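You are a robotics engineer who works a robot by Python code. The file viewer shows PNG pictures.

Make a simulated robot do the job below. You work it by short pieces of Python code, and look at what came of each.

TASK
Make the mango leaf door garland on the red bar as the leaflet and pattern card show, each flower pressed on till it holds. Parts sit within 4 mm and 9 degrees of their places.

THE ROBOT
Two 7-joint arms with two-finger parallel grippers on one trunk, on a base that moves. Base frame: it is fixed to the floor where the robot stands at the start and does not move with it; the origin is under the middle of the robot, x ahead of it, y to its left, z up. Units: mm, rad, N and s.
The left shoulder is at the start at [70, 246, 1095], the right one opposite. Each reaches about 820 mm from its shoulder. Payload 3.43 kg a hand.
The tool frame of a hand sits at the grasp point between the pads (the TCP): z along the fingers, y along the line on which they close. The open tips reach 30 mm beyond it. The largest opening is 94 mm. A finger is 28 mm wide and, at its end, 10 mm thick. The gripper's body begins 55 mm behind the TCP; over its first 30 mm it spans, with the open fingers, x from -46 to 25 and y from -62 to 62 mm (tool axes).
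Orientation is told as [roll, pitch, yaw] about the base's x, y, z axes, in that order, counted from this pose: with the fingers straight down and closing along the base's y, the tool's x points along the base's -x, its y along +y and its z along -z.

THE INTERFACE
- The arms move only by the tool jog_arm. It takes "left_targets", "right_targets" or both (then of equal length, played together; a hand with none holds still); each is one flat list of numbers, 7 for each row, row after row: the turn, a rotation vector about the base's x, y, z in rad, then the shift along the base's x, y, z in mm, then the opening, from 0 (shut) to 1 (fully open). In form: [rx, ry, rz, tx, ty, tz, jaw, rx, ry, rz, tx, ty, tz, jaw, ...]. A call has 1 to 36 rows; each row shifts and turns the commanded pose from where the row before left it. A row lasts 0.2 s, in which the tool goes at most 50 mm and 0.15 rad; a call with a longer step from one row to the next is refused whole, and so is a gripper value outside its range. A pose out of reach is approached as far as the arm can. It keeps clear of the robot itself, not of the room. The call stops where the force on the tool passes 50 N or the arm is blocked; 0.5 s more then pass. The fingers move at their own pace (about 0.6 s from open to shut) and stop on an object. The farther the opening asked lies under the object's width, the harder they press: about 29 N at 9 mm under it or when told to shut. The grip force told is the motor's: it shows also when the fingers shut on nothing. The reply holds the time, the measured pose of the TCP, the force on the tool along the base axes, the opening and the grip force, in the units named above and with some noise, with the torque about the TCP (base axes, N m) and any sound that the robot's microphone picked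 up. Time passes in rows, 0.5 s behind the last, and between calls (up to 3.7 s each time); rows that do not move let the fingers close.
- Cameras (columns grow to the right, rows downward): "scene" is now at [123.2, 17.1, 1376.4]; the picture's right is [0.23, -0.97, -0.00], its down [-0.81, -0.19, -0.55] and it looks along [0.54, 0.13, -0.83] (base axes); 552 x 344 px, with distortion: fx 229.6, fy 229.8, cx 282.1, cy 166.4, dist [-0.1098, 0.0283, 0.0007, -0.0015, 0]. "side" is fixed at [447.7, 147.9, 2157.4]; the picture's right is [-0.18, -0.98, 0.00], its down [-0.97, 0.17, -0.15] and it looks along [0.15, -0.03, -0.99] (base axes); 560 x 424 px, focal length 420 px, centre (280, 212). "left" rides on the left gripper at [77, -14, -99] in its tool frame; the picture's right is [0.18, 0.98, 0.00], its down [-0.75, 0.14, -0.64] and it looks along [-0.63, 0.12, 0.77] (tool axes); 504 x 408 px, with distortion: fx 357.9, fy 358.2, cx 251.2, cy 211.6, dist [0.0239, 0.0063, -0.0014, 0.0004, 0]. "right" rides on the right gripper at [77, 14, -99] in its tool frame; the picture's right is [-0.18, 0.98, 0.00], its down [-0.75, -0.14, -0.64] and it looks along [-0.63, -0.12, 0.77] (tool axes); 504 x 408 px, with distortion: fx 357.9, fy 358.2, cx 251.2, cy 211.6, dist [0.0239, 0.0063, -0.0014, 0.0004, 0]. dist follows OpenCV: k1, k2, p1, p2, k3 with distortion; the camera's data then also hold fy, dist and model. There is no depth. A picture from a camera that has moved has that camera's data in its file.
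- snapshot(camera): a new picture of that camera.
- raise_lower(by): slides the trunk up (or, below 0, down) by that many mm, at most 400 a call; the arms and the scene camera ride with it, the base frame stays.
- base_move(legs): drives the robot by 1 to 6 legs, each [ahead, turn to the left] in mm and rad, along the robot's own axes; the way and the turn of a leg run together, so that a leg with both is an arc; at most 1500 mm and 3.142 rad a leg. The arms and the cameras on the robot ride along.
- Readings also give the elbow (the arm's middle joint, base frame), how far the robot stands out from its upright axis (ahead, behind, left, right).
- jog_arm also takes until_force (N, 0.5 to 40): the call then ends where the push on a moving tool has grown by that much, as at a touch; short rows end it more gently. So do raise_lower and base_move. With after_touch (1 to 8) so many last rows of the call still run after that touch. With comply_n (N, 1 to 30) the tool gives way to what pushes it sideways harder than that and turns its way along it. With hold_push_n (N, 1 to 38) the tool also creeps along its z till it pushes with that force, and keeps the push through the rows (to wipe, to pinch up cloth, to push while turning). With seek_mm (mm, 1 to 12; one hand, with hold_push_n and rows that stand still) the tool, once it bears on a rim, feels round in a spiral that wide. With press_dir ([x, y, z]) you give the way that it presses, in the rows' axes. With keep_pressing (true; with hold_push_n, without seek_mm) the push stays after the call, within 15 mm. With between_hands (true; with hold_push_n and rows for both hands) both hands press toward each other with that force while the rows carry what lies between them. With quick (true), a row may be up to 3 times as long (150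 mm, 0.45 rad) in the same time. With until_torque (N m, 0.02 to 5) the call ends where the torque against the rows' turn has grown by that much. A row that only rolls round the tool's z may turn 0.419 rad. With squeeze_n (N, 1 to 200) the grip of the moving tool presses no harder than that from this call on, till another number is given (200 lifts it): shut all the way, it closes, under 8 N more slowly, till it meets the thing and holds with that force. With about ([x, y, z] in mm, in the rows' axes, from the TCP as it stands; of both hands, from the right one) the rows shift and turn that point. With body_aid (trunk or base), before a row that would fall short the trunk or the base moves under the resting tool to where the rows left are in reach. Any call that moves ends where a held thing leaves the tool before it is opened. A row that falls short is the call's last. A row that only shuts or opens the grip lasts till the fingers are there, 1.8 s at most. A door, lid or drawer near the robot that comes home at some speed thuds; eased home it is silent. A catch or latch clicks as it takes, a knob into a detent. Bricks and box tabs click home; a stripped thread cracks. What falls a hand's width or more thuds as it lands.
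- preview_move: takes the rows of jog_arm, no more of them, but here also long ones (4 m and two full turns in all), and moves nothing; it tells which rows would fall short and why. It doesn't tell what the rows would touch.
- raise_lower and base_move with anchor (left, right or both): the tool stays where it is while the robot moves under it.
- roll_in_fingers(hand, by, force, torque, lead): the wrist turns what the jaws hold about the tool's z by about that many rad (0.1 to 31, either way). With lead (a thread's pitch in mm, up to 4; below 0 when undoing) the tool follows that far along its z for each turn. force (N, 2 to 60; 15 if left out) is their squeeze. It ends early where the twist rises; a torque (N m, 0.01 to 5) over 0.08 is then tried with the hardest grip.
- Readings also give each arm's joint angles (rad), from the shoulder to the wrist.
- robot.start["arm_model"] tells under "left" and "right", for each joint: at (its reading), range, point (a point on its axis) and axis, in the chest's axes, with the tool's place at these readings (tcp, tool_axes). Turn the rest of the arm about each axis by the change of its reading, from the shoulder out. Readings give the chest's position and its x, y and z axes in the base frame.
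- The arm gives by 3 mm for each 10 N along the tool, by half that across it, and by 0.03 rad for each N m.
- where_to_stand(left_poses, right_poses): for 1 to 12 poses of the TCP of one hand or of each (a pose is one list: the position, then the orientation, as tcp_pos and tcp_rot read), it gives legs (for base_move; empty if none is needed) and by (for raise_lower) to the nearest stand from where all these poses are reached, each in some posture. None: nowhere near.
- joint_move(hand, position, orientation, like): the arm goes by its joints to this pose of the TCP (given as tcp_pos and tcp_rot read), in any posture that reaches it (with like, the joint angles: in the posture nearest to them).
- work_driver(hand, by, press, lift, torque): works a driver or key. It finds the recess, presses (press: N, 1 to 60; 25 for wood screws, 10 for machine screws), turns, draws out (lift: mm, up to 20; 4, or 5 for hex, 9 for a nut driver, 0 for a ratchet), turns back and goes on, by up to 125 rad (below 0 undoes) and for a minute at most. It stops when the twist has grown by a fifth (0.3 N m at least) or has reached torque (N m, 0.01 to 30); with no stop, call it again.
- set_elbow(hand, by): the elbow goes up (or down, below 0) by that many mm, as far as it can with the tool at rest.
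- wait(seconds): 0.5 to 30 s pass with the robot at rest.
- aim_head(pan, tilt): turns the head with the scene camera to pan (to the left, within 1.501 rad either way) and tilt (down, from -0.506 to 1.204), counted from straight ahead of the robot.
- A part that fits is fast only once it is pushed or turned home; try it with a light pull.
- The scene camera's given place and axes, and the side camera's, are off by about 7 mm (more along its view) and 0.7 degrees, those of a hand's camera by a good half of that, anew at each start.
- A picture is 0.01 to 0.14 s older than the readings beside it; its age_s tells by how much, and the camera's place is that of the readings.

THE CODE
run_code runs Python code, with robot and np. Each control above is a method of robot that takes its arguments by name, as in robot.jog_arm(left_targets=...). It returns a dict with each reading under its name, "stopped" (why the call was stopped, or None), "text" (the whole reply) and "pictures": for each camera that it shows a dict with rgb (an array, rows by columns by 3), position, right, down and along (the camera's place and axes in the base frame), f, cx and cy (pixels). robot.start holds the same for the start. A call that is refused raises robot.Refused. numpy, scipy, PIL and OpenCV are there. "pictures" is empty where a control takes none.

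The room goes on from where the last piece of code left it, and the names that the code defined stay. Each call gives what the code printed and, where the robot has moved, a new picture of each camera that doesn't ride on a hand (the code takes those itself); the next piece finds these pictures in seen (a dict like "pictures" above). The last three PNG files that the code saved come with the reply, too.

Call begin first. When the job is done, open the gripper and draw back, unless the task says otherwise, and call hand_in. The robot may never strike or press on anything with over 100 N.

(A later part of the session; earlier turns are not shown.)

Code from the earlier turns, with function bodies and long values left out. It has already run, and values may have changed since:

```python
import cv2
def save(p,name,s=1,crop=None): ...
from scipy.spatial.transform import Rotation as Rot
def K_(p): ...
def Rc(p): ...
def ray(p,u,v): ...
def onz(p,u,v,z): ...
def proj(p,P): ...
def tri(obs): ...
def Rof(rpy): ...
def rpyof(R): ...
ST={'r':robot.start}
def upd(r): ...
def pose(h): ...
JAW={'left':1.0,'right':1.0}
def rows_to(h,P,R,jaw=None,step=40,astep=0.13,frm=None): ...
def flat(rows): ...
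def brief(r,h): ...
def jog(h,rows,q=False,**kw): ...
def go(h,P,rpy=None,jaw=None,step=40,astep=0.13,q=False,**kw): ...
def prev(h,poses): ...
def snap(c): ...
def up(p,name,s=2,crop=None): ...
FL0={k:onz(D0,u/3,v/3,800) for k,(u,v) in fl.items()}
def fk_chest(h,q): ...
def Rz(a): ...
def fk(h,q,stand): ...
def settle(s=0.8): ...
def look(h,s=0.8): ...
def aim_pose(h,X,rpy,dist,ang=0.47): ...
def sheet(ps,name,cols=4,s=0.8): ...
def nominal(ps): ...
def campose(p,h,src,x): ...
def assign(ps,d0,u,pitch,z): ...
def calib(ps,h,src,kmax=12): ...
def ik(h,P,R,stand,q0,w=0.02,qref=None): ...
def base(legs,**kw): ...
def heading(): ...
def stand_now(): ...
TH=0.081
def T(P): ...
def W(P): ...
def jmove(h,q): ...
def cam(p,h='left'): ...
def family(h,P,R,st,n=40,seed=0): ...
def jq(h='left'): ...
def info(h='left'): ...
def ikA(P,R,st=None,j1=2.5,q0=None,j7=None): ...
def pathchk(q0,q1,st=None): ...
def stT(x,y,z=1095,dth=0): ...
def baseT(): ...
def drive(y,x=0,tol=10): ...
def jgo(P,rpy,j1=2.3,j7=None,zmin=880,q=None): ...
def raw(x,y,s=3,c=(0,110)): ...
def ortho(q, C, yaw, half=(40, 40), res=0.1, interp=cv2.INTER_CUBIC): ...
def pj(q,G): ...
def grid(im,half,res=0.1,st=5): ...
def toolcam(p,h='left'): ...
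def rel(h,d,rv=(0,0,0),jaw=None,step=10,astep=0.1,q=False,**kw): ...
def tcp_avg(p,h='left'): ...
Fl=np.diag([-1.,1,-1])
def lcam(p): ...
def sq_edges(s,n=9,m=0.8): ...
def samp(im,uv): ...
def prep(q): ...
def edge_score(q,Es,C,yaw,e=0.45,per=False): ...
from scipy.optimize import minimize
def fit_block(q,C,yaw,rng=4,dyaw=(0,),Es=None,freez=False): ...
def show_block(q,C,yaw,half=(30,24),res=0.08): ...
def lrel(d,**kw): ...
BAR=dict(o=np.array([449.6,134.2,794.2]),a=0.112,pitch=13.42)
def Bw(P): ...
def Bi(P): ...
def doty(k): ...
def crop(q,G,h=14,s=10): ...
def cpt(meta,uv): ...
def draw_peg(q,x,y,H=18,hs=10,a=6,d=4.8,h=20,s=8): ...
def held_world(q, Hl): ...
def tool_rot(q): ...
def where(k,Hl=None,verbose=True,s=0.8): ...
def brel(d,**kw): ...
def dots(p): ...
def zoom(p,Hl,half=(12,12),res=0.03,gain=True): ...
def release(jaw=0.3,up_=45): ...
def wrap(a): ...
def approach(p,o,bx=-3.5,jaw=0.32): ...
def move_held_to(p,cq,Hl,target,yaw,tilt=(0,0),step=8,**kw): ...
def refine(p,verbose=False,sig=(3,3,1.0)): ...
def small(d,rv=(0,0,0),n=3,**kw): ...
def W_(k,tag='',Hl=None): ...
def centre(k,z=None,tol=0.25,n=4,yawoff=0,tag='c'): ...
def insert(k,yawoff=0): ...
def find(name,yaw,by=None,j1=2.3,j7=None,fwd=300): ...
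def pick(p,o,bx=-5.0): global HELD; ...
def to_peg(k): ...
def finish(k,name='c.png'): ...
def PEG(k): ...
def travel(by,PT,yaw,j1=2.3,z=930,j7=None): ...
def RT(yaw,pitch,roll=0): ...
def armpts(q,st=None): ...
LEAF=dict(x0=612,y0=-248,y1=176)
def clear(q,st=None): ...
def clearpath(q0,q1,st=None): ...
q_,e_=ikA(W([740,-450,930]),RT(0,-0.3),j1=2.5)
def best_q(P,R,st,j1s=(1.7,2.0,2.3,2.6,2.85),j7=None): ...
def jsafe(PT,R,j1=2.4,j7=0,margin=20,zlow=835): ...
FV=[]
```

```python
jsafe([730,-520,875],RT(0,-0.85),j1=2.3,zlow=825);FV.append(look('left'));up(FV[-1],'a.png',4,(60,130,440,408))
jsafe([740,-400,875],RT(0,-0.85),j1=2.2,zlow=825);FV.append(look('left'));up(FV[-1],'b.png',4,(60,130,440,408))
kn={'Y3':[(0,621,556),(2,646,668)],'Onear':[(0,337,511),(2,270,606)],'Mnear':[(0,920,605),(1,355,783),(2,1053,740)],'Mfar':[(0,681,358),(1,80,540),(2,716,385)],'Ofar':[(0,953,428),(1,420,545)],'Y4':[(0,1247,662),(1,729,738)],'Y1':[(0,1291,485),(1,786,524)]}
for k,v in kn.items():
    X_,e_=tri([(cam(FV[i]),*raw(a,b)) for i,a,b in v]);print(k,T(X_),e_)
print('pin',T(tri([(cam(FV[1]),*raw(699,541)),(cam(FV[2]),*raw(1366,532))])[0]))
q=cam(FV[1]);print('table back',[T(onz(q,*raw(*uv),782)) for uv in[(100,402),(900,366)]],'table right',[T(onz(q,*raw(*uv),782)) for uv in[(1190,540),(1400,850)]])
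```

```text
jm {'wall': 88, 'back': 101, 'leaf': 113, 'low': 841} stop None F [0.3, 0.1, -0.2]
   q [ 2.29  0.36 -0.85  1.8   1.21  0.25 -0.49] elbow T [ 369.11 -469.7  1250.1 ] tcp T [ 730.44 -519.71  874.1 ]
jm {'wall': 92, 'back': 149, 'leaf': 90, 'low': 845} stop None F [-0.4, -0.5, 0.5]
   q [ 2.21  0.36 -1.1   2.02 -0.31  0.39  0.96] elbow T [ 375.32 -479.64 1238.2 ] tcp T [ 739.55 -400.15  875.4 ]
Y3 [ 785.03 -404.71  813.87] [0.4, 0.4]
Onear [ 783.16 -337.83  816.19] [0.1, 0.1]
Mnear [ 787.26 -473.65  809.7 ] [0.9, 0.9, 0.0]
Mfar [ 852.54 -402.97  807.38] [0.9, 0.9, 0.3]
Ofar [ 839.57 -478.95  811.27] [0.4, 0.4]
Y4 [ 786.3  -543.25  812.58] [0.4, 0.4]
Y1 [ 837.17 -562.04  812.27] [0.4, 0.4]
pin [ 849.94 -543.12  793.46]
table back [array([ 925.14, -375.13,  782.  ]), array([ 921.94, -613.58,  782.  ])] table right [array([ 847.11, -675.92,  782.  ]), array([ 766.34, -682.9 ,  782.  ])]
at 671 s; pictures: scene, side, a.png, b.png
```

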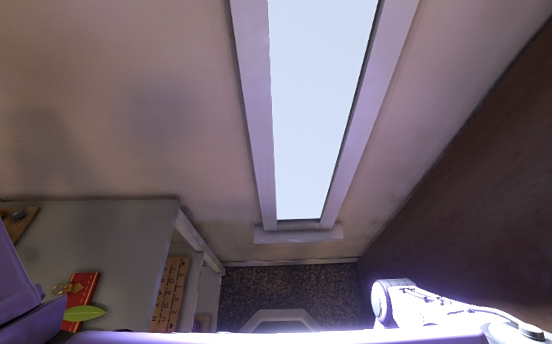

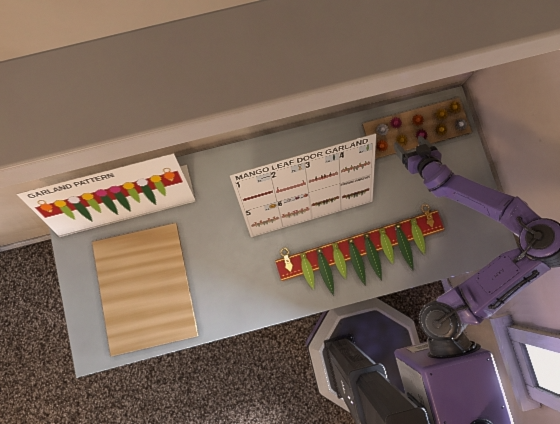

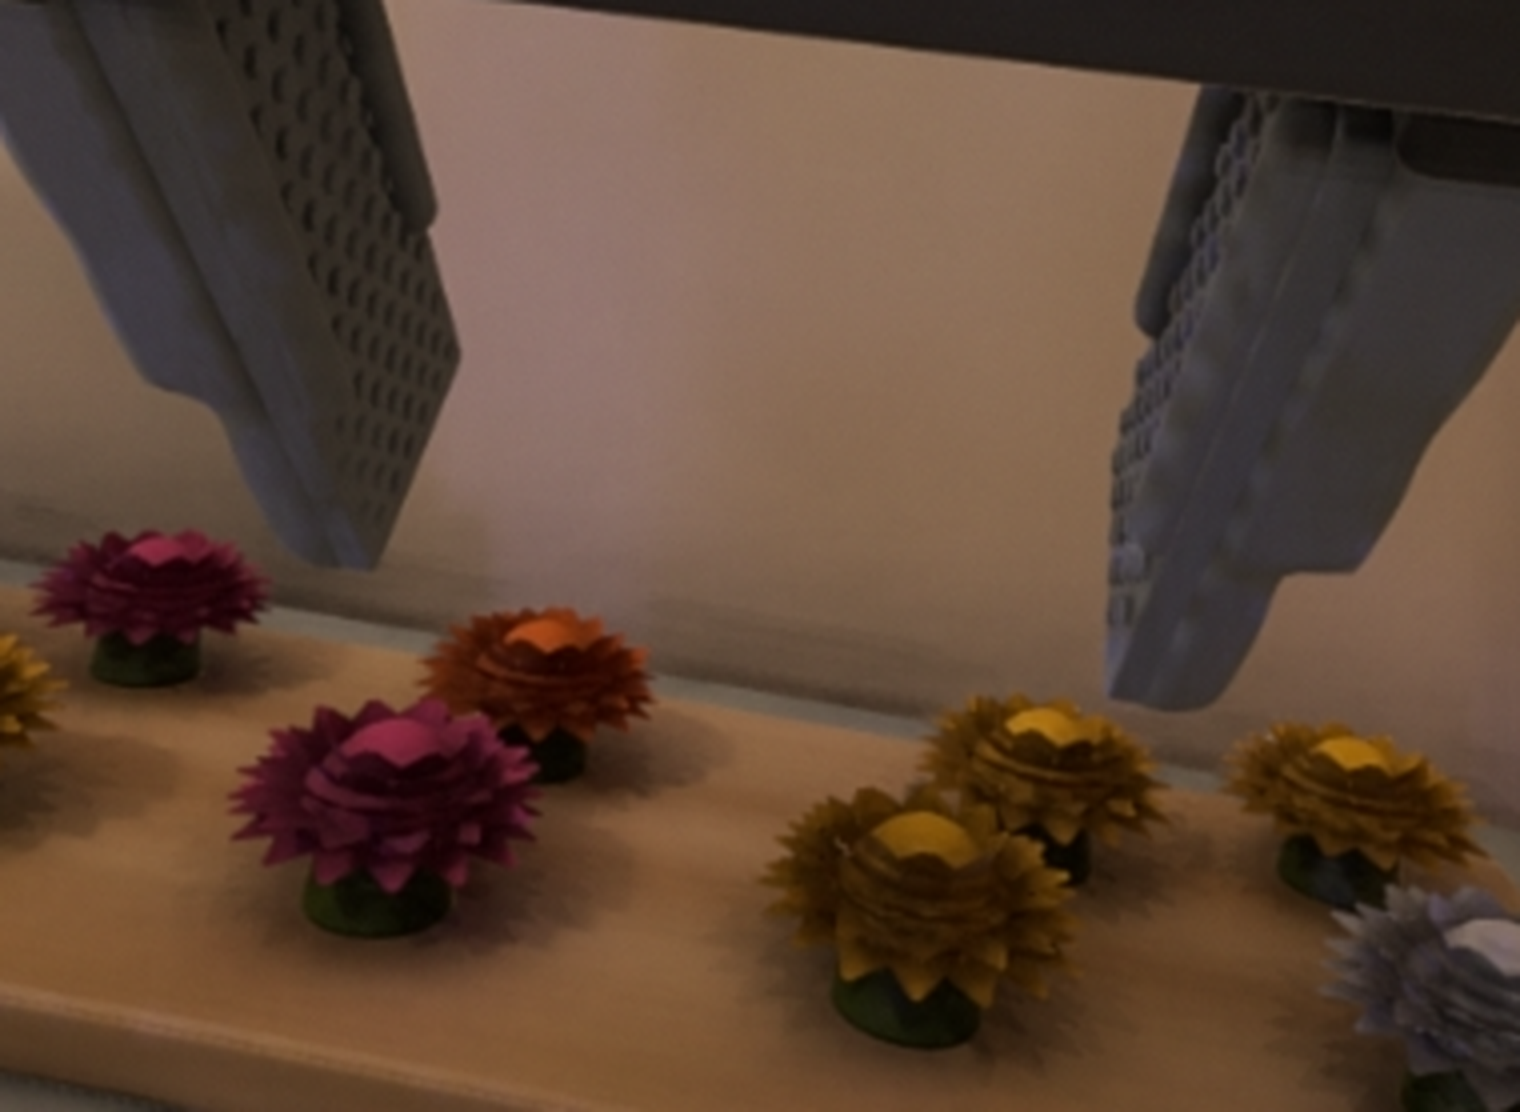

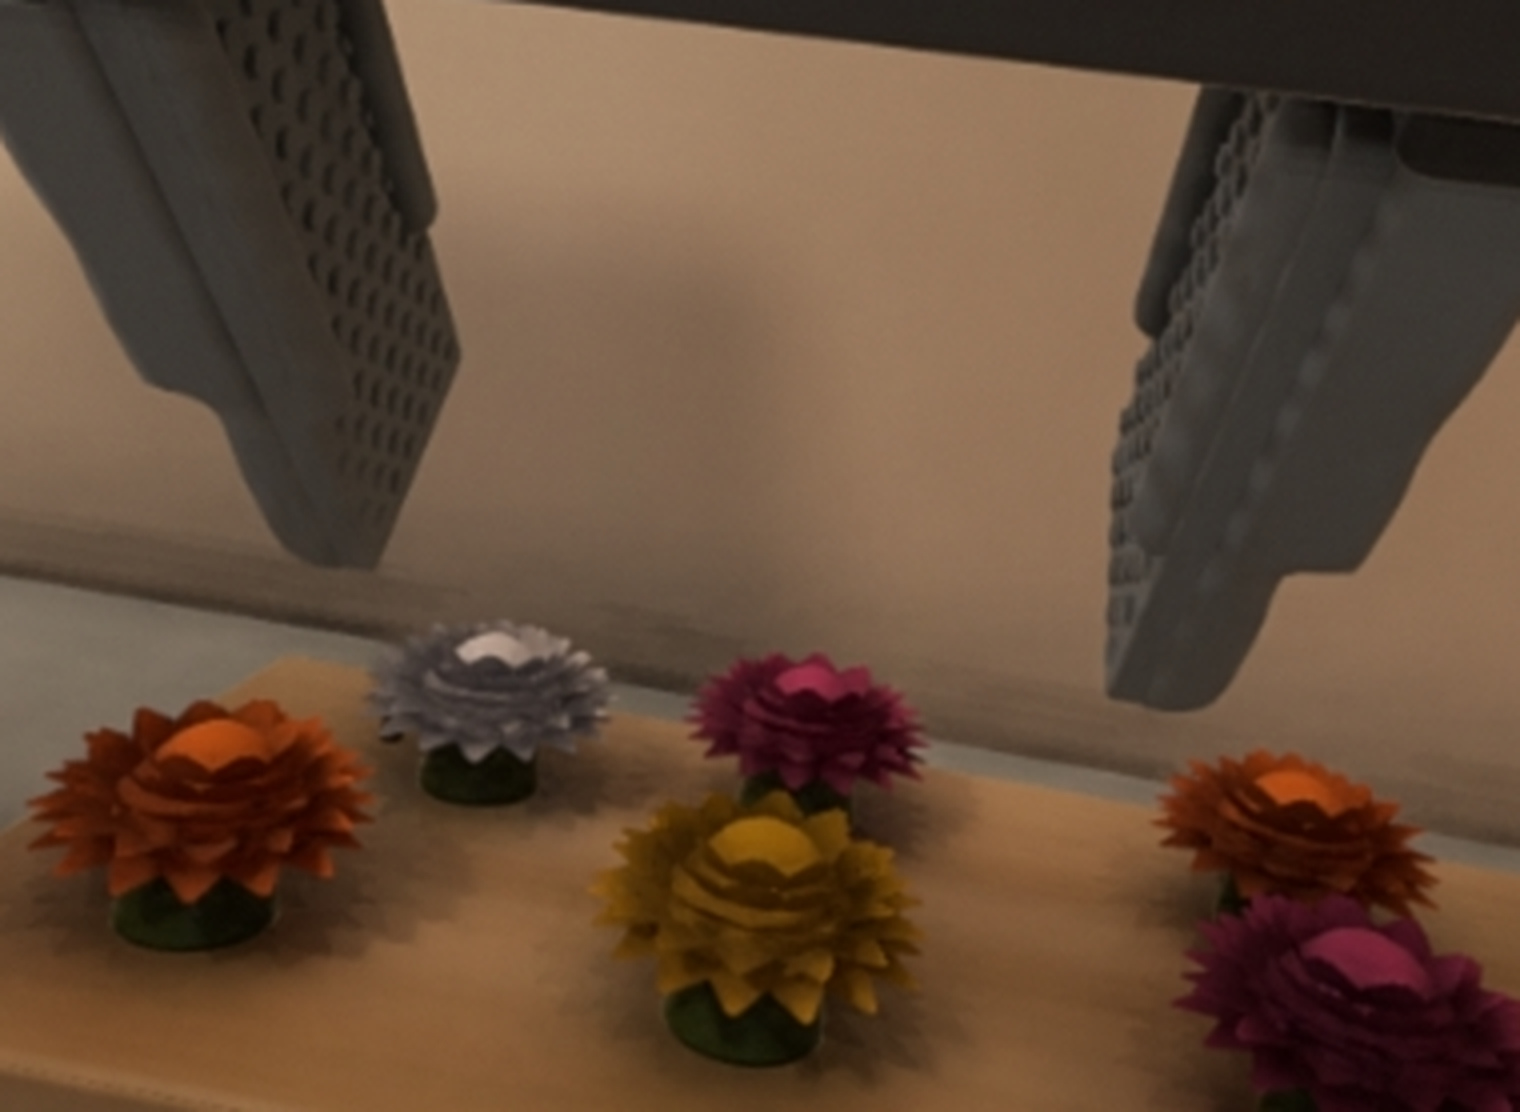

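```python
def raw4(x,y): return raw(x,y,4,(60,130))
kn['Y3'].append((4,None,None))
Y3=tri([(cam(FV[0]),*raw(621,556)),(cam(FV[2]),*raw(646,668)),(cam(FV[4]),*raw4(763,852))]);print(T(Y3[0]),Y3[1])
Mn=tri([(cam(FV[0]),*raw(920,605)),(cam(FV[1]),*raw(355,783)),(cam(FV[2]),*raw(1053,740)),(cam(FV[3]),*raw4(394,755))]);print(T(Mn[0]),Mn[1])
Y4=tri([(cam(FV[0]),*raw(1247,662)),(cam(FV[1]),*raw(729,738)),(cam(FV[3]),*raw4(922,848))]);print(T(Y4[0]),Y4[1])
def rings(q,C,spec,h=45,s=8):
    im,m=crop(q,[C[0],C[1],803],h,s);im=np.clip(im*1.6,0,255).astype(np.uint8).copy()
    for r_,z,col in spec:
        for t in np.arange(0,6.28,0.26): cv2.circle(im,cpt(m,pj(q,[C[0]+r_*np.cos(t),C[1]+r_*np.sin(t),z])),2,col,-1)
    return im
spec=[(9.5,789.8,(0,255,255)),(20,803,(0,0,255)),(7,812,(255,255,255))]
save(np.vstack([np.hstack([rings(cam(FV[4]),Y3[0],spec,50,7),rings(cam(FV[2]),Y3[0],spec,50,7)]),np.hstack([rings(cam(FV[3]),Y4[0],spec,50,7),rings(cam(FV[1]),Y4[0],spec,50,7)])]),'a.png')
```

```text
[ 786.76 -403.89  810.57] [0.6, 0.4, 0.3]
[ 787.45 -473.39  809.  ] [1.1, 0.7, 0.4, 0.9]
[ 787.98 -543.44  809.37] [1.2, 0.3, 1.2]
at 671 s; pictures: a.png
```

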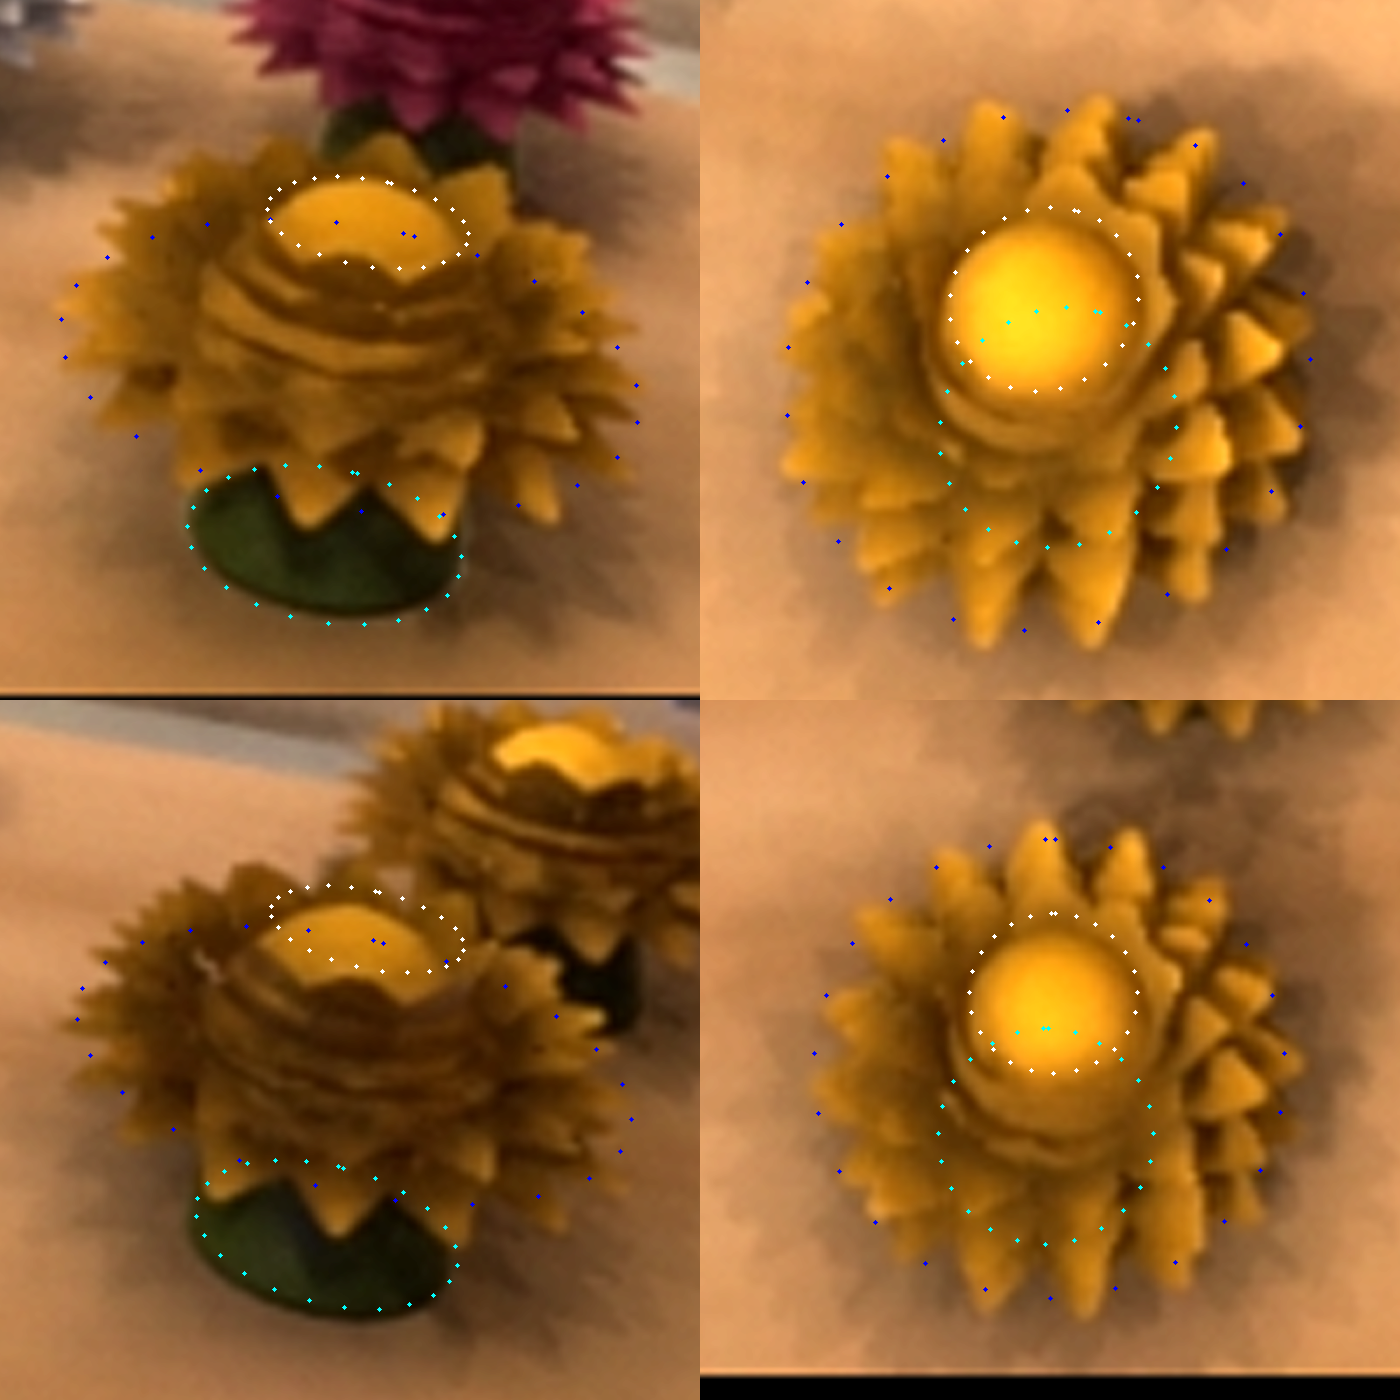

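```python
def fit_knob(q,C,rng=3,zaxis=None,R=None):
    # circle fit in the level plane through C; knob brighter than its surround
    im=prep(q).sum(2)[...,None].repeat(3,2);C=np.array(C,float);t=np.linspace(0,2*np.pi,48,endpoint=False);U=np.stack([np.cos(t),np.sin(t),0*t],1)
    def sc(c,r):
        d=samp(im,pj(q,c[...,None,:]+U*(r-.6)))[...,0]-samp(im,pj(q,c[...,None,:]+U*(r+.6)))[...,0];return np.tanh(d/2.0).mean(-1)
    g=np.arange(-rng,rng+.01,0.5);D=C+np.stack(np.meshgrid(g,g,[0.]),-1).reshape(-1,3)
    S=sc(D,6.5);c=D[S.argmax()]
    s=minimize(lambda x:-sc(c+[x[0],x[1],0],6.5+x[2])+0.02*x[2]**2,np.zeros(3),method='Nelder-Mead',options=dict(initial_simplex=np.vstack([np.zeros(3),np.eye(3)*.3]),xatol=.01,fatol=1e-4))
    return c+[s.x[0],s.x[1],0],6.5+s.x[2],-s.fun
def show_knob(q,o,yaw,half=(28,28),res=0.1):
    im=ortho(q,o[0],yaw,half,res).astype(float);im=np.clip(im*240/np.percentile(im,99.5),0,255).astype(np.uint8).copy();c=(int(half[1]/res),int(half[0]/res))
    for t in np.arange(0,6.28,.3927): cv2.circle(im,(int(round(c[0]+o[1]/res*np.cos(t))),int(round(c[1]+o[1]/res*np.sin(t)))),2,(0,255,255),-1)
    cv2.drawMarker(im,c,(0,0,255),cv2.MARKER_CROSS,12,1);return im
ZK=810.3
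jsafe([760,-404,900],RT(0,0),j1=2.3)
KV=[]
for yw in(0,-1.57,1.3):
    if yw==1.3: jsafe([787,-404,880],RT(0,0),j1=2.3,zlow=825)
    jsafe([787,-404,862],RT(yw,0),j1=2.3,zlow=825,j7=yw+0.3);p=look('left');o=fit_knob(cam(p),W([787,-404,ZK]));KV.append((p,o,yw));print(T(o[0]),o[1:])
X_,e_=tri([(cam(p),*pj(cam(p),o[0])) for p,o,_ in KV]);print(T(X_),e_)
save(np.hstack([show_knob(cam(p),o,TH+yw) for p,o,yw in KV]),'a.png')
```

```text
jm {'wall': 129, 'back': 117, 'leaf': 63, 'low': 840} stop None F [0.1, -0.4, 0.1]
   q [ 2.35  0.69 -1.28  1.33  1.04 -1.25  0.25] elbow T [ 454.73 -412.34 1233.1 ] tcp T [ 759.5  -404.08  900.3 ]
jm {'wall': 193, 'back': 90, 'leaf': 94, 'low': 832} stop None F [0.2, 0.1, -1.4]
   q [ 2.27  0.84 -1.19  1.15  1.01 -1.25  0.29] elbow T [ 485.09 -400.46 1197.7 ] tcp T [ 786.8  -405.09  863.  ]
[ 786.72 -402.89  810.3 ] (np.float64(6.423446852339894), np.float64(0.9537314670839112))
jm {'wall': 194, 'back': 67, 'leaf': 59, 'low': 832} stop None F [0.0, 0.0, -0.1]
   q [ 2.34  0.86 -1.18  1.15  0.9  -1.21 -1.24] elbow T [ 484.72 -390.2  1203.1 ] tcp T [ 786.64 -403.37  862.6 ]
[ 787.04 -404.28  810.3 ] (np.float64(6.234089784365704), np.float64(0.9300636279097068))
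jm {'wall': 194, 'back': 68, 'leaf': 59, 'low': 832} stop None F [-0.2, -0.1, -0.3]
   q [ 2.33  0.82 -1.23  1.16  0.98 -1.27  0.32] elbow T [ 481.94 -398.5  1207.3 ] tcp T [ 787.99 -404.08  880.  ]
jm {'wall': 162, 'back': 68, 'leaf': 95, 'low': 832} stop None F [0.1, 0.5, 0.0]
   q [ 2.27  0.84 -1.2   1.15  1.   -1.24  1.59] elbow T [ 486.78 -399.4  1193.2 ] tcp T [ 787.6  -402.65  861.9 ]
[ 785.91 -401.56  810.3 ] (np.float64(6.589015216060393), np.float64(0.9302032906885769))
[ 786.12 -402.98  812.63] [0.5, 0.7, 0.4]
at 684 s; pictures: scene, side, a.png
```

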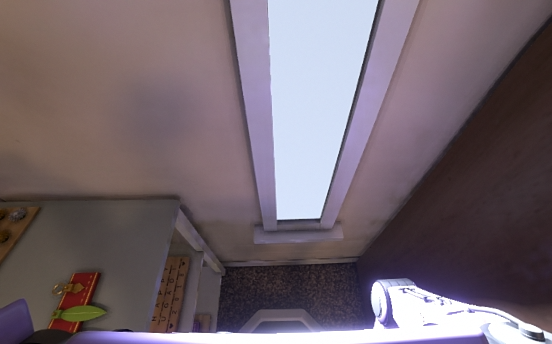

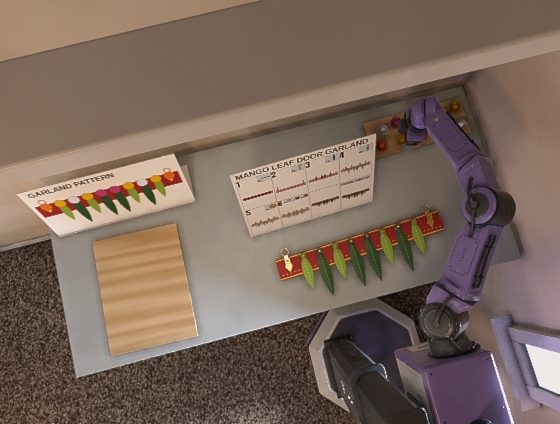

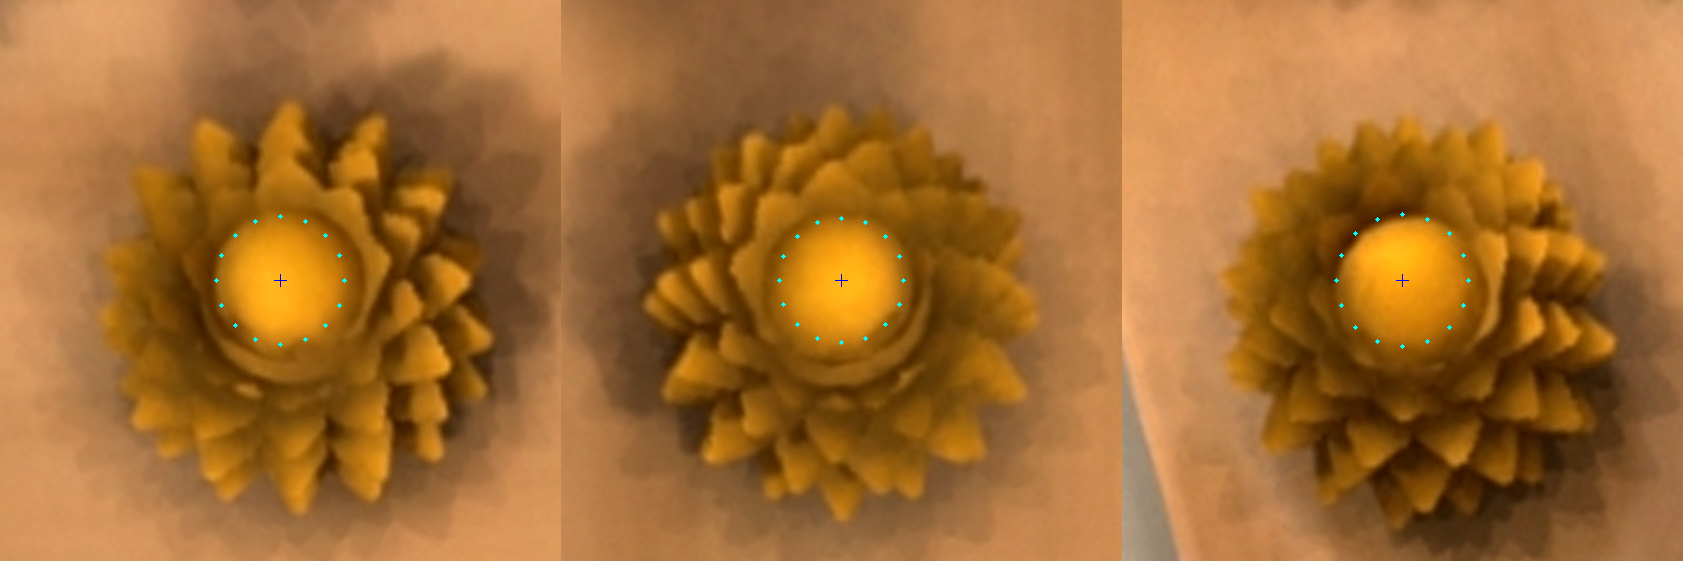

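```python
ZK=812.3
def knob_in_hand(p,Hl,rng=2.5,R=None):
    # knob centre in the level-tool frame; the level plane is that of the world at the time of the picture
    q=cam(p);o=fit_knob(q,held_world(q,Hl),rng);return to_l(q,o[0]),o,q
def to_l(q,X):
    tc=toolcam(q);return Fl@(tc['position']+Rc(tc).T@(Rc(q)@(np.array(X)-q['position'])))
def move_pt(cq,Hl,target,Rn,step=8,**kw):
    R=tool_rot(cq);Pt=held_world(cq,[0,0,0]);Pn=np.array(target)-Rn@Fl@np.array(Hl,float)
    return rel('left',Pn-Pt,Rot.from_matrix(Rn@R.T).as_rotvec(),step=step,**kw)
jsafe([787,-404,862],RT(0,0),j1=2.3,zlow=825)
C=X_.copy();C[2]=ZK;GL=np.array([0,1.0,-14.])
p=look('left');move_pt(cam(p),GL,C+[0,0,22],RT(0,0),jaw=0.56,q=True)
p=look('left');o=fit_knob(cam(p),C);print(T(o[0]),o[1:])
r=move_pt(cam(p),GL,(o[0]+C)/2,RT(0,0),step=2,until_force=3)
F1=look('left');o=fit_knob(cam(F1),C);print(T(o[0]),o[1:],to_l(cam(F1),o[0]),tcp_avg(F1)[0]);up(F1,'a.png',4,(100,150,410,408))
```

```text
jm {'wall': 164, 'back': 68, 'leaf': 94, 'low': 832} stop None F [0.7, -1.3, -0.7]
   q [ 2.33  0.86 -1.18  1.16  0.91 -1.21  0.32] elbow T [ 486.38 -390.73 1202.  ] tcp T [ 786.79 -402.78  861.5 ]
[ 786.23 -402.32  812.3 ] (np.float64(6.346483729818933), np.float64(0.9435674291339604))
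left t 691.4 pos [ 815.5 -340.   825. ] rot [0.001, 0.002, 0.083] F [0.1, 0.3, 0.0] w 52.4 gf 0.1 stop None
[ 784.84 -403.26  812.3 ] (np.float64(6.2669836778041885), np.float64(0.9342271880700025)) [ -0.76   1.09 -12.02] [ 815.76 -339.47  824.32]
at 692 s; pictures: scene, side, a.png
```

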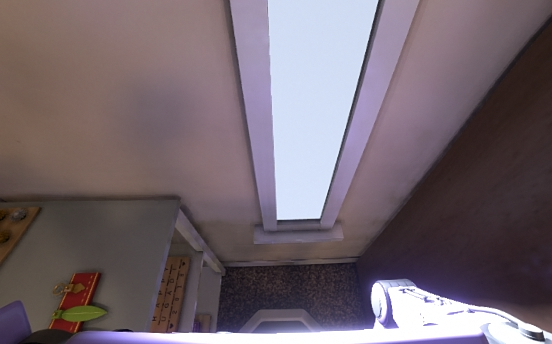

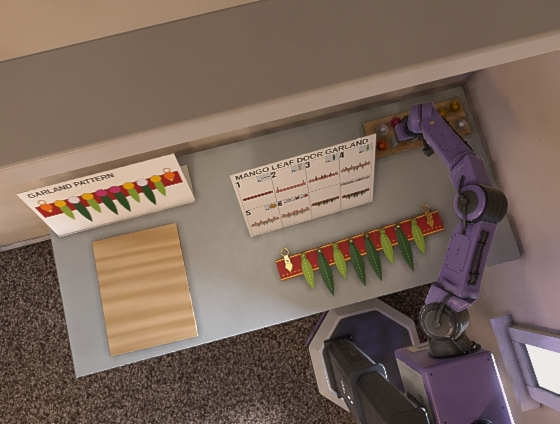

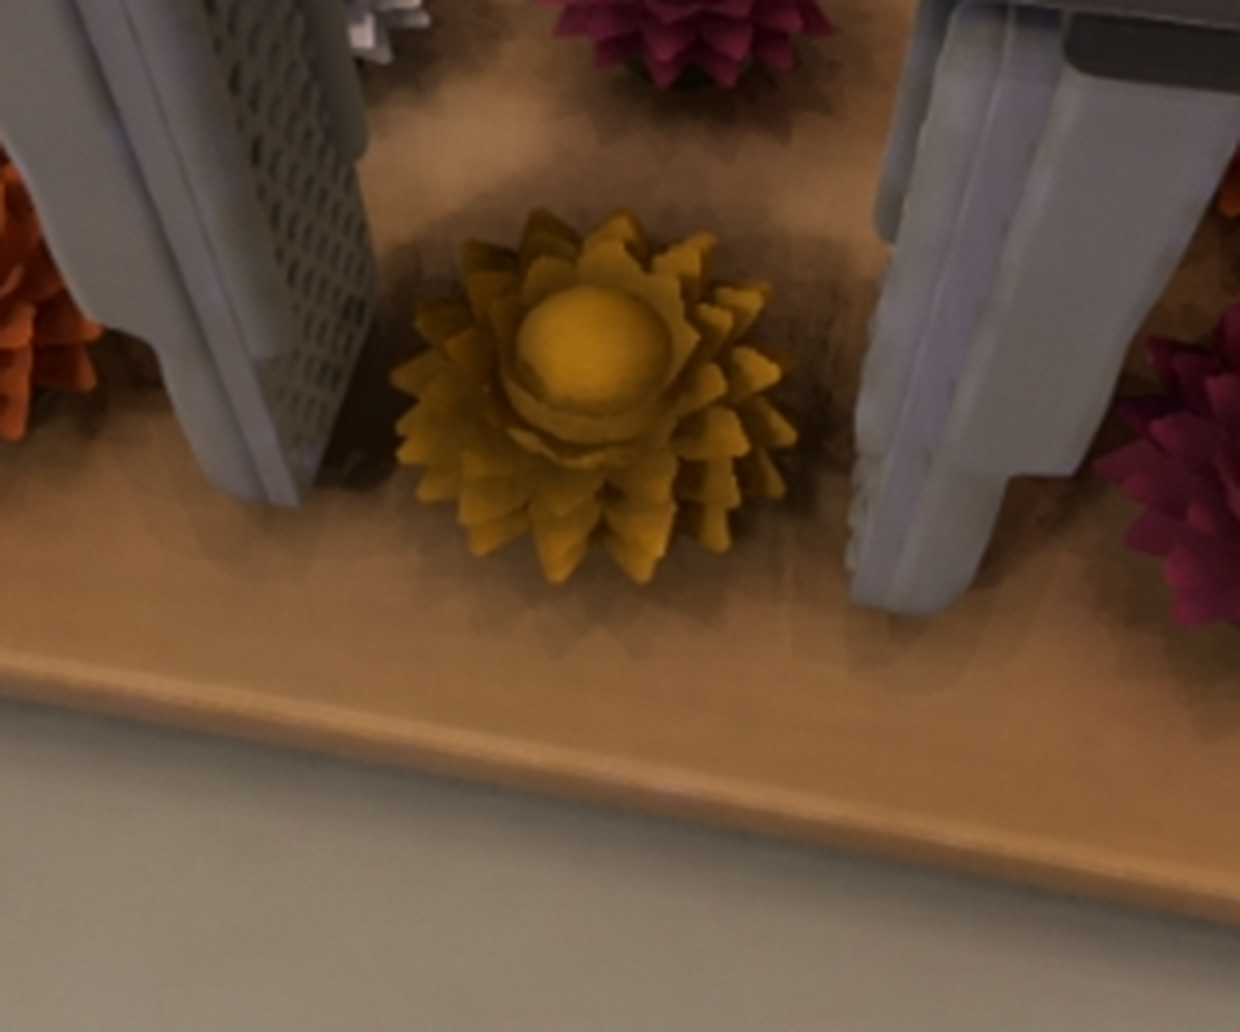

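```python
r=jog('left',[[0,0,0,0,0,0,0]],squeeze_n=20);F2=look('left');o=fit_knob(cam(F2),C);H2=to_l(cam(F2),o[0]);print(H2,o[1:],tcp_avg(F2)[0],ST['r']['left_force'])
r=rel('left',[0,0,12],step=2,until_force=6);r=rel('left',[0,0,35],step=8)
F3=look('left');H3,o3,q3=knob_in_hand(F3,H2);print(H3,o3[1:],ST['r']['left_grip_width'])
up(F2,'a.png',3,(100,150,410,408));up(F3,'b.png',3,(100,150,410,408));save(show_knob(q3,o3,TH),'c.png')
```

```text
left t 693.7 pos [ 815.9 -340.1  824.9] rot [-0.002, -0.003, 0.078] F [0.4, 0.0, -0.5] w 40.6 gf 17.4 stop None
[  0.47   1.55 -13.47] (np.float64(6.331997323015397), np.float64(0.9360356132228279)) [ 816.03 -339.68  825.77] [-0.4, 0.1, 0.4]
left t 696.1 pos [ 816.3 -339.9  837.3] rot [-0.002, -0.003, 0.078] F [0.2, 0.1, 0.1] w 40.6 gf 17.7 stop None
left t 697.6 pos [ 815.7 -340.3  871.7] rot [-0.004, -0.001, 0.078] F [0.1, 0.2, 0.6] w 40.6 gf 17.8 stop None
[  0.47   1.56 -13.47] (np.float64(6.25088238944554), np.float64(0.9301484351821853)) 40.6
at 698 s; pictures: scene, side, a.png, b.png, c.png
```

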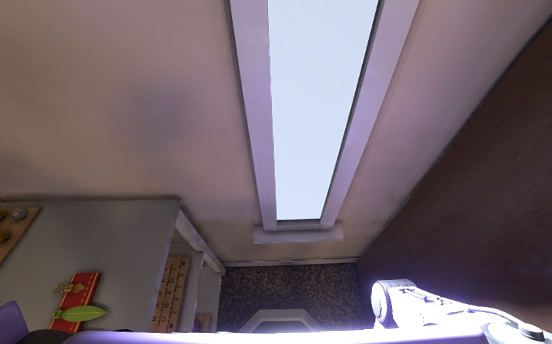

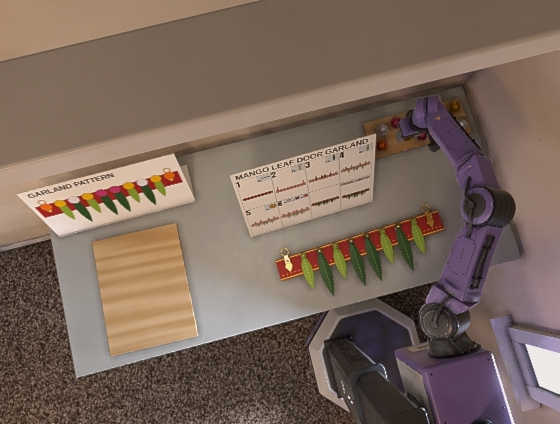

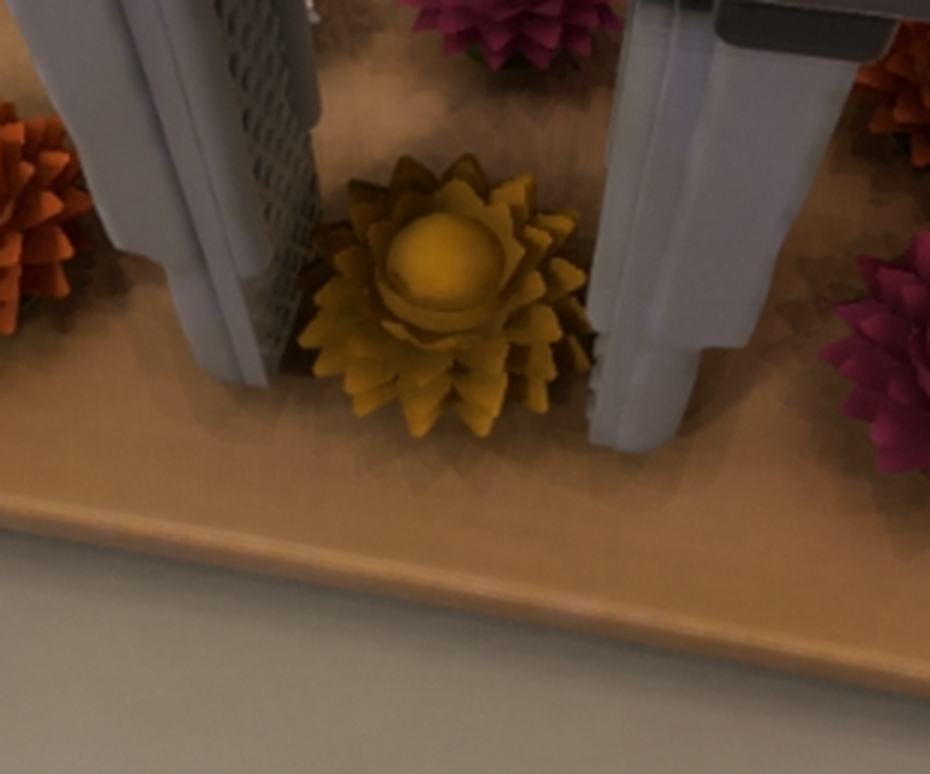

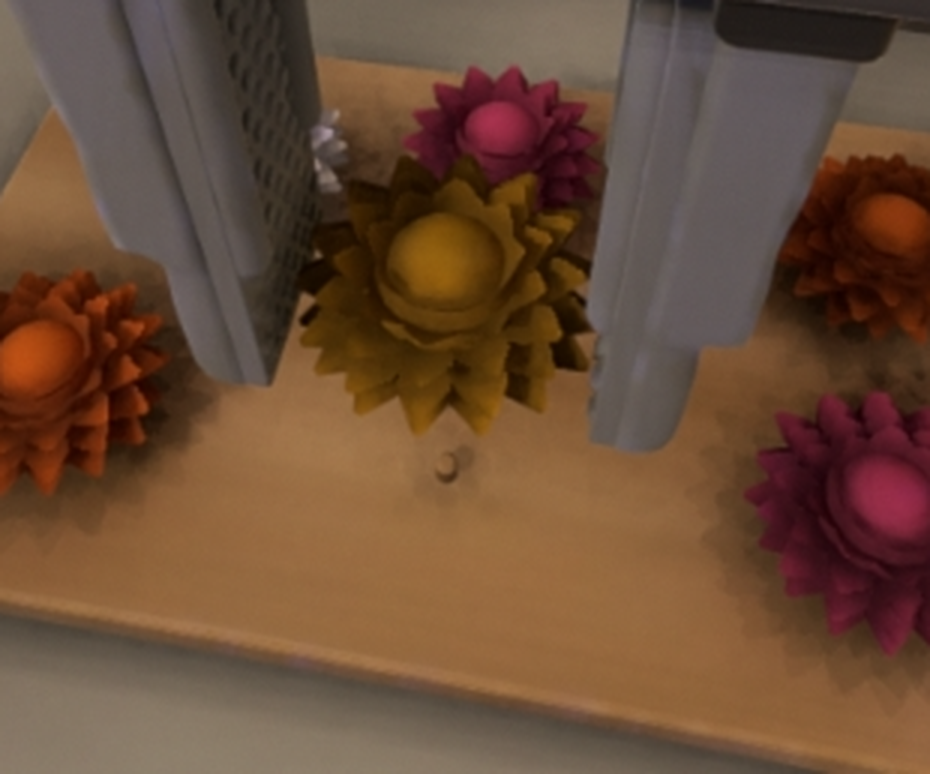

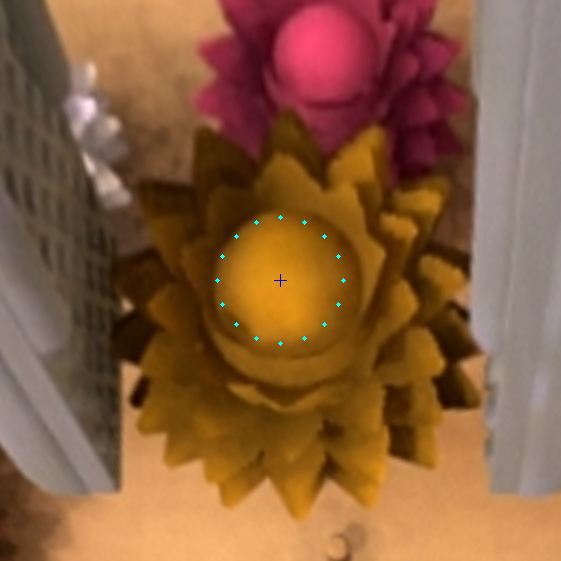

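```python
print('pin',T(onz(q3,*raw(447,467,3,(100,150)),791.5)))
HELD=np.array([0.2,1.05,-36.0])
def to_peg_f(k,R=None,fwd=330,j1=2.3,j7=0.3,z=26):
    R=RT(BAR['a']-TH,0) if R is None else R
    P=pose('left')[0]
    if P[2]<900: rel('left',[0,0,905-P[2]],step=12,q=True)
    pk=T(Bw(PEG(k)));b0=baseT()[1]
    if b0<-200: 
        jsafe([560,b0-200,930],R,j1=2.7,j7=j7);drive(-150,x=3);b0=baseT()[1]
    jsafe([pk[0],b0-fwd,930],R,j1=j1,j7=j7);drive(pk[1]+fwd,x=3)
    P=Bw(PEG(k)+[0,0,z+10])-R@Fl@HELD;go('left',P,R,step=12,q=True);info()
to_peg_f(9)
e,rp,p,q=centre(9,22,n=4);print(knob_in_hand(p,HELD+[0,0,22.5])[0]);up(p,'a.png',3,(0,110,504,408))
```

```text
pin [ 787.4 -404.4  791.5]
jm {'wall': 98, 'back': 93, 'leaf': 97, 'low': 875} stop None F [-0.6, -1.1, -0.1]
   q [ 2.36 -0.16 -1.08  2.1   1.25 -1.15  0.4 ] elbow T [ 228.1  -468.99 1290.4 ] tcp T [ 515.55 -509.69  930.6 ]
drive -> [11.465, -29.324, -0.026] stop None
   q [ 2.27 -0.07 -0.97  2.1   1.34 -0.98  0.27] elbow T [ 255.36 -334.66 1266.1 ] tcp T [ 515.63 -359.2   866.4 ]
   c off [ 0.15 -0.01 36.73] rpy [-0.001, -0.004, -0.001] n 2 sh [ 0.64 -0.13  0.52] F [-1.1, -0.2, -0.9]
   c off [ 0.49 -0.6  21.17] rpy [-0.0, -0.004, 0.0] n 3 sh [ 1.23 -0.13  0.22] F [-0.1, -0.3, 0.1]
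   c off [ 0.5  -0.62 21.21] rpy [-0.0, -0.004, 0.0] n 3 sh [ 1.22 -0.1   0.16] F [0.1, 0.0, 0.7]
   c off [-0.4   0.39 21.09] rpy [-0.002, -0.003, -0.0] n 3 sh [ 0.84 -0.03  1.04] F [-0.3, 0.8, -0.2]
[  1.41   1.   -13.5 ]
at 711 s; pictures: scene, side, a.png
```

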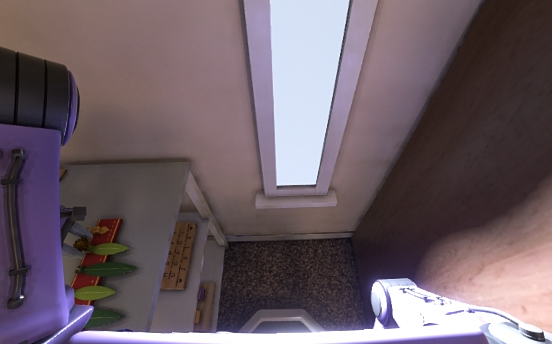

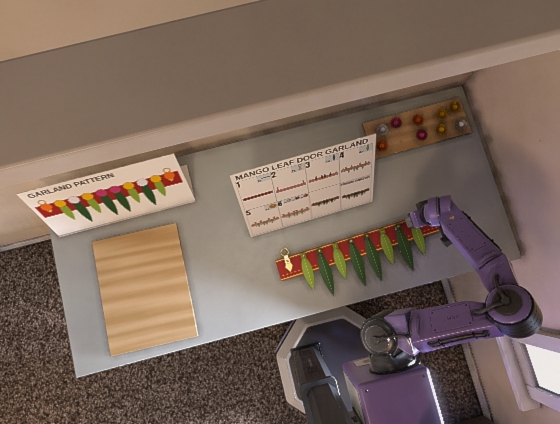

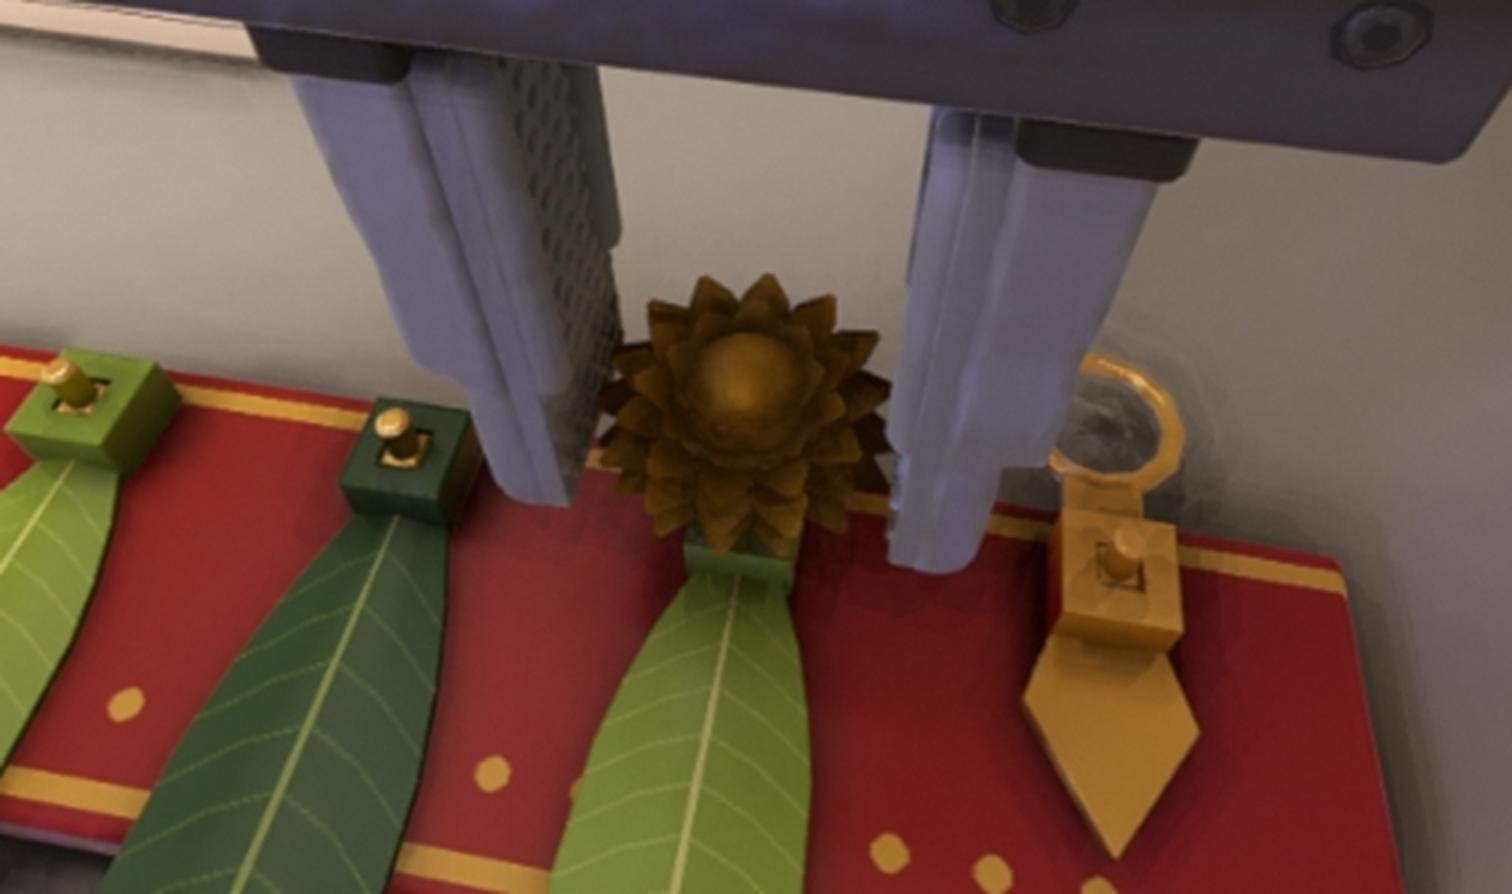

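```python
r=brel([0.2,-0.3,-13],step=0.8,until_force=4);e,rp,p,q=W_(9,'down');print(r['text'].split('\n')[-3:]);up(p,'a.png',3,(100,150,410,408))
```

```text
left t 712.8 pos [ 541.5 -315.3  847.5] rot [-0.002, -0.001, 0.114] F [0.2, 0.0, 0.0] w 40.6 gf 17.5 stop stopped in row 9 (left hand): the force on the tool changed by as much as was asked; the commanded pose now lies on the row's line, as far along as the tool got
   down off [-0.48  0.81 17.03] rpy [-0.002, -0.002, 0.0] n 3 sh [1.46 0.15 0.12] F [-0.3, -0.1, 0.6]
['head pan, tilt: [-0.002, 0.901]', 'stops so far: 1', "stopped in row 9 (left hand): the force on the tool changed by as much as was asked; the commanded pose now lies on the row's line, as far along as the tool got"]
at 713 s; pictures: scene, side, a.png
```

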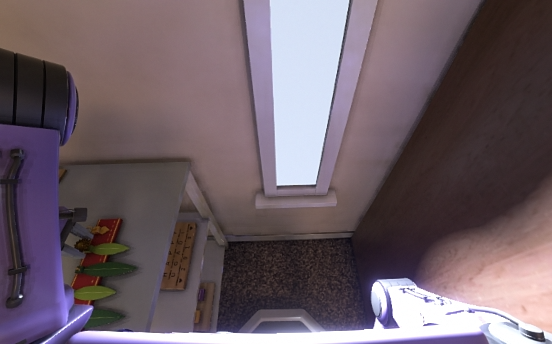

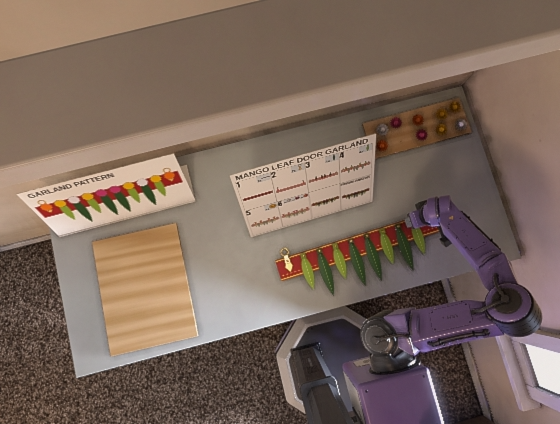

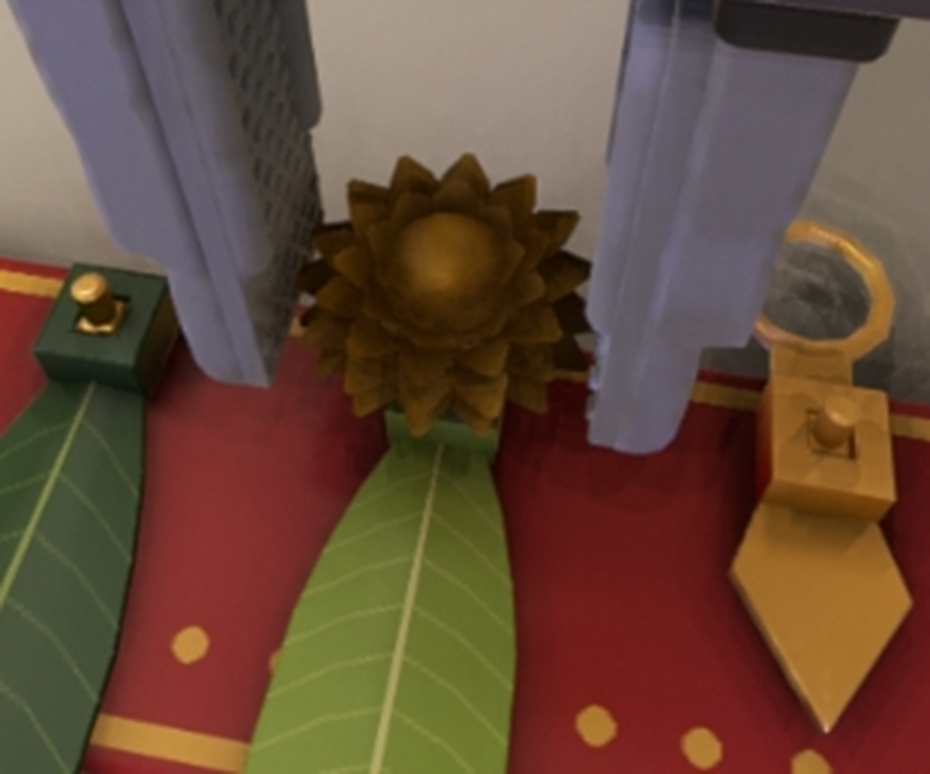

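```python
def tail(r):
    L=r['text'].split('\n');i=[j for j,l in enumerate(L) if l.startswith('head pan')][0];print(L[i+1:],[l for l in L[:i] if not any(l.startswith(s) for s in('time','left_','right_','left joints','right joints','trunk','robot x','stands','chest'))])
r=jog('left',[[0,0,0,0,0,0,0]]*5,hold_push_n=15,seek_mm=3);tail(r);e,rp,p,q=W_(9,'seek');up(p,'a.png',3,(100,150,410,408));print(knob_in_hand(p,HELD+[0,0,22.5])[0])
```

```text
left t 716.0 pos [ 540.4 -316.   840.2] rot [-0.002, -0.004, 0.116] F [-3.1, 1.4, 2.4] w 40.6 gf 17.4 stop stopped in row 5 (left hand): it sank and bears again, or is held from two sides; the commanded pose is now the measured one
   >> heard: snap
['heard: snap', 'stops so far: 1', 'stopped in row 5 (left hand): it sank and bears again, or is held from two sides; the commanded pose is now the measured one'] ['the left tool went since the first touch: [-0.4, -0.5, -7.2]']
   seek off [-1.74  0.22  9.31] rpy [-0.003, -0.005, 0.002] n 4 sh [ 1.28 -0.34 -0.74] F [-2.9, 2.5, 2.8]
[  2.45   1.32 -13.51]
at 717 s; pictures: scene, side, a.png
```

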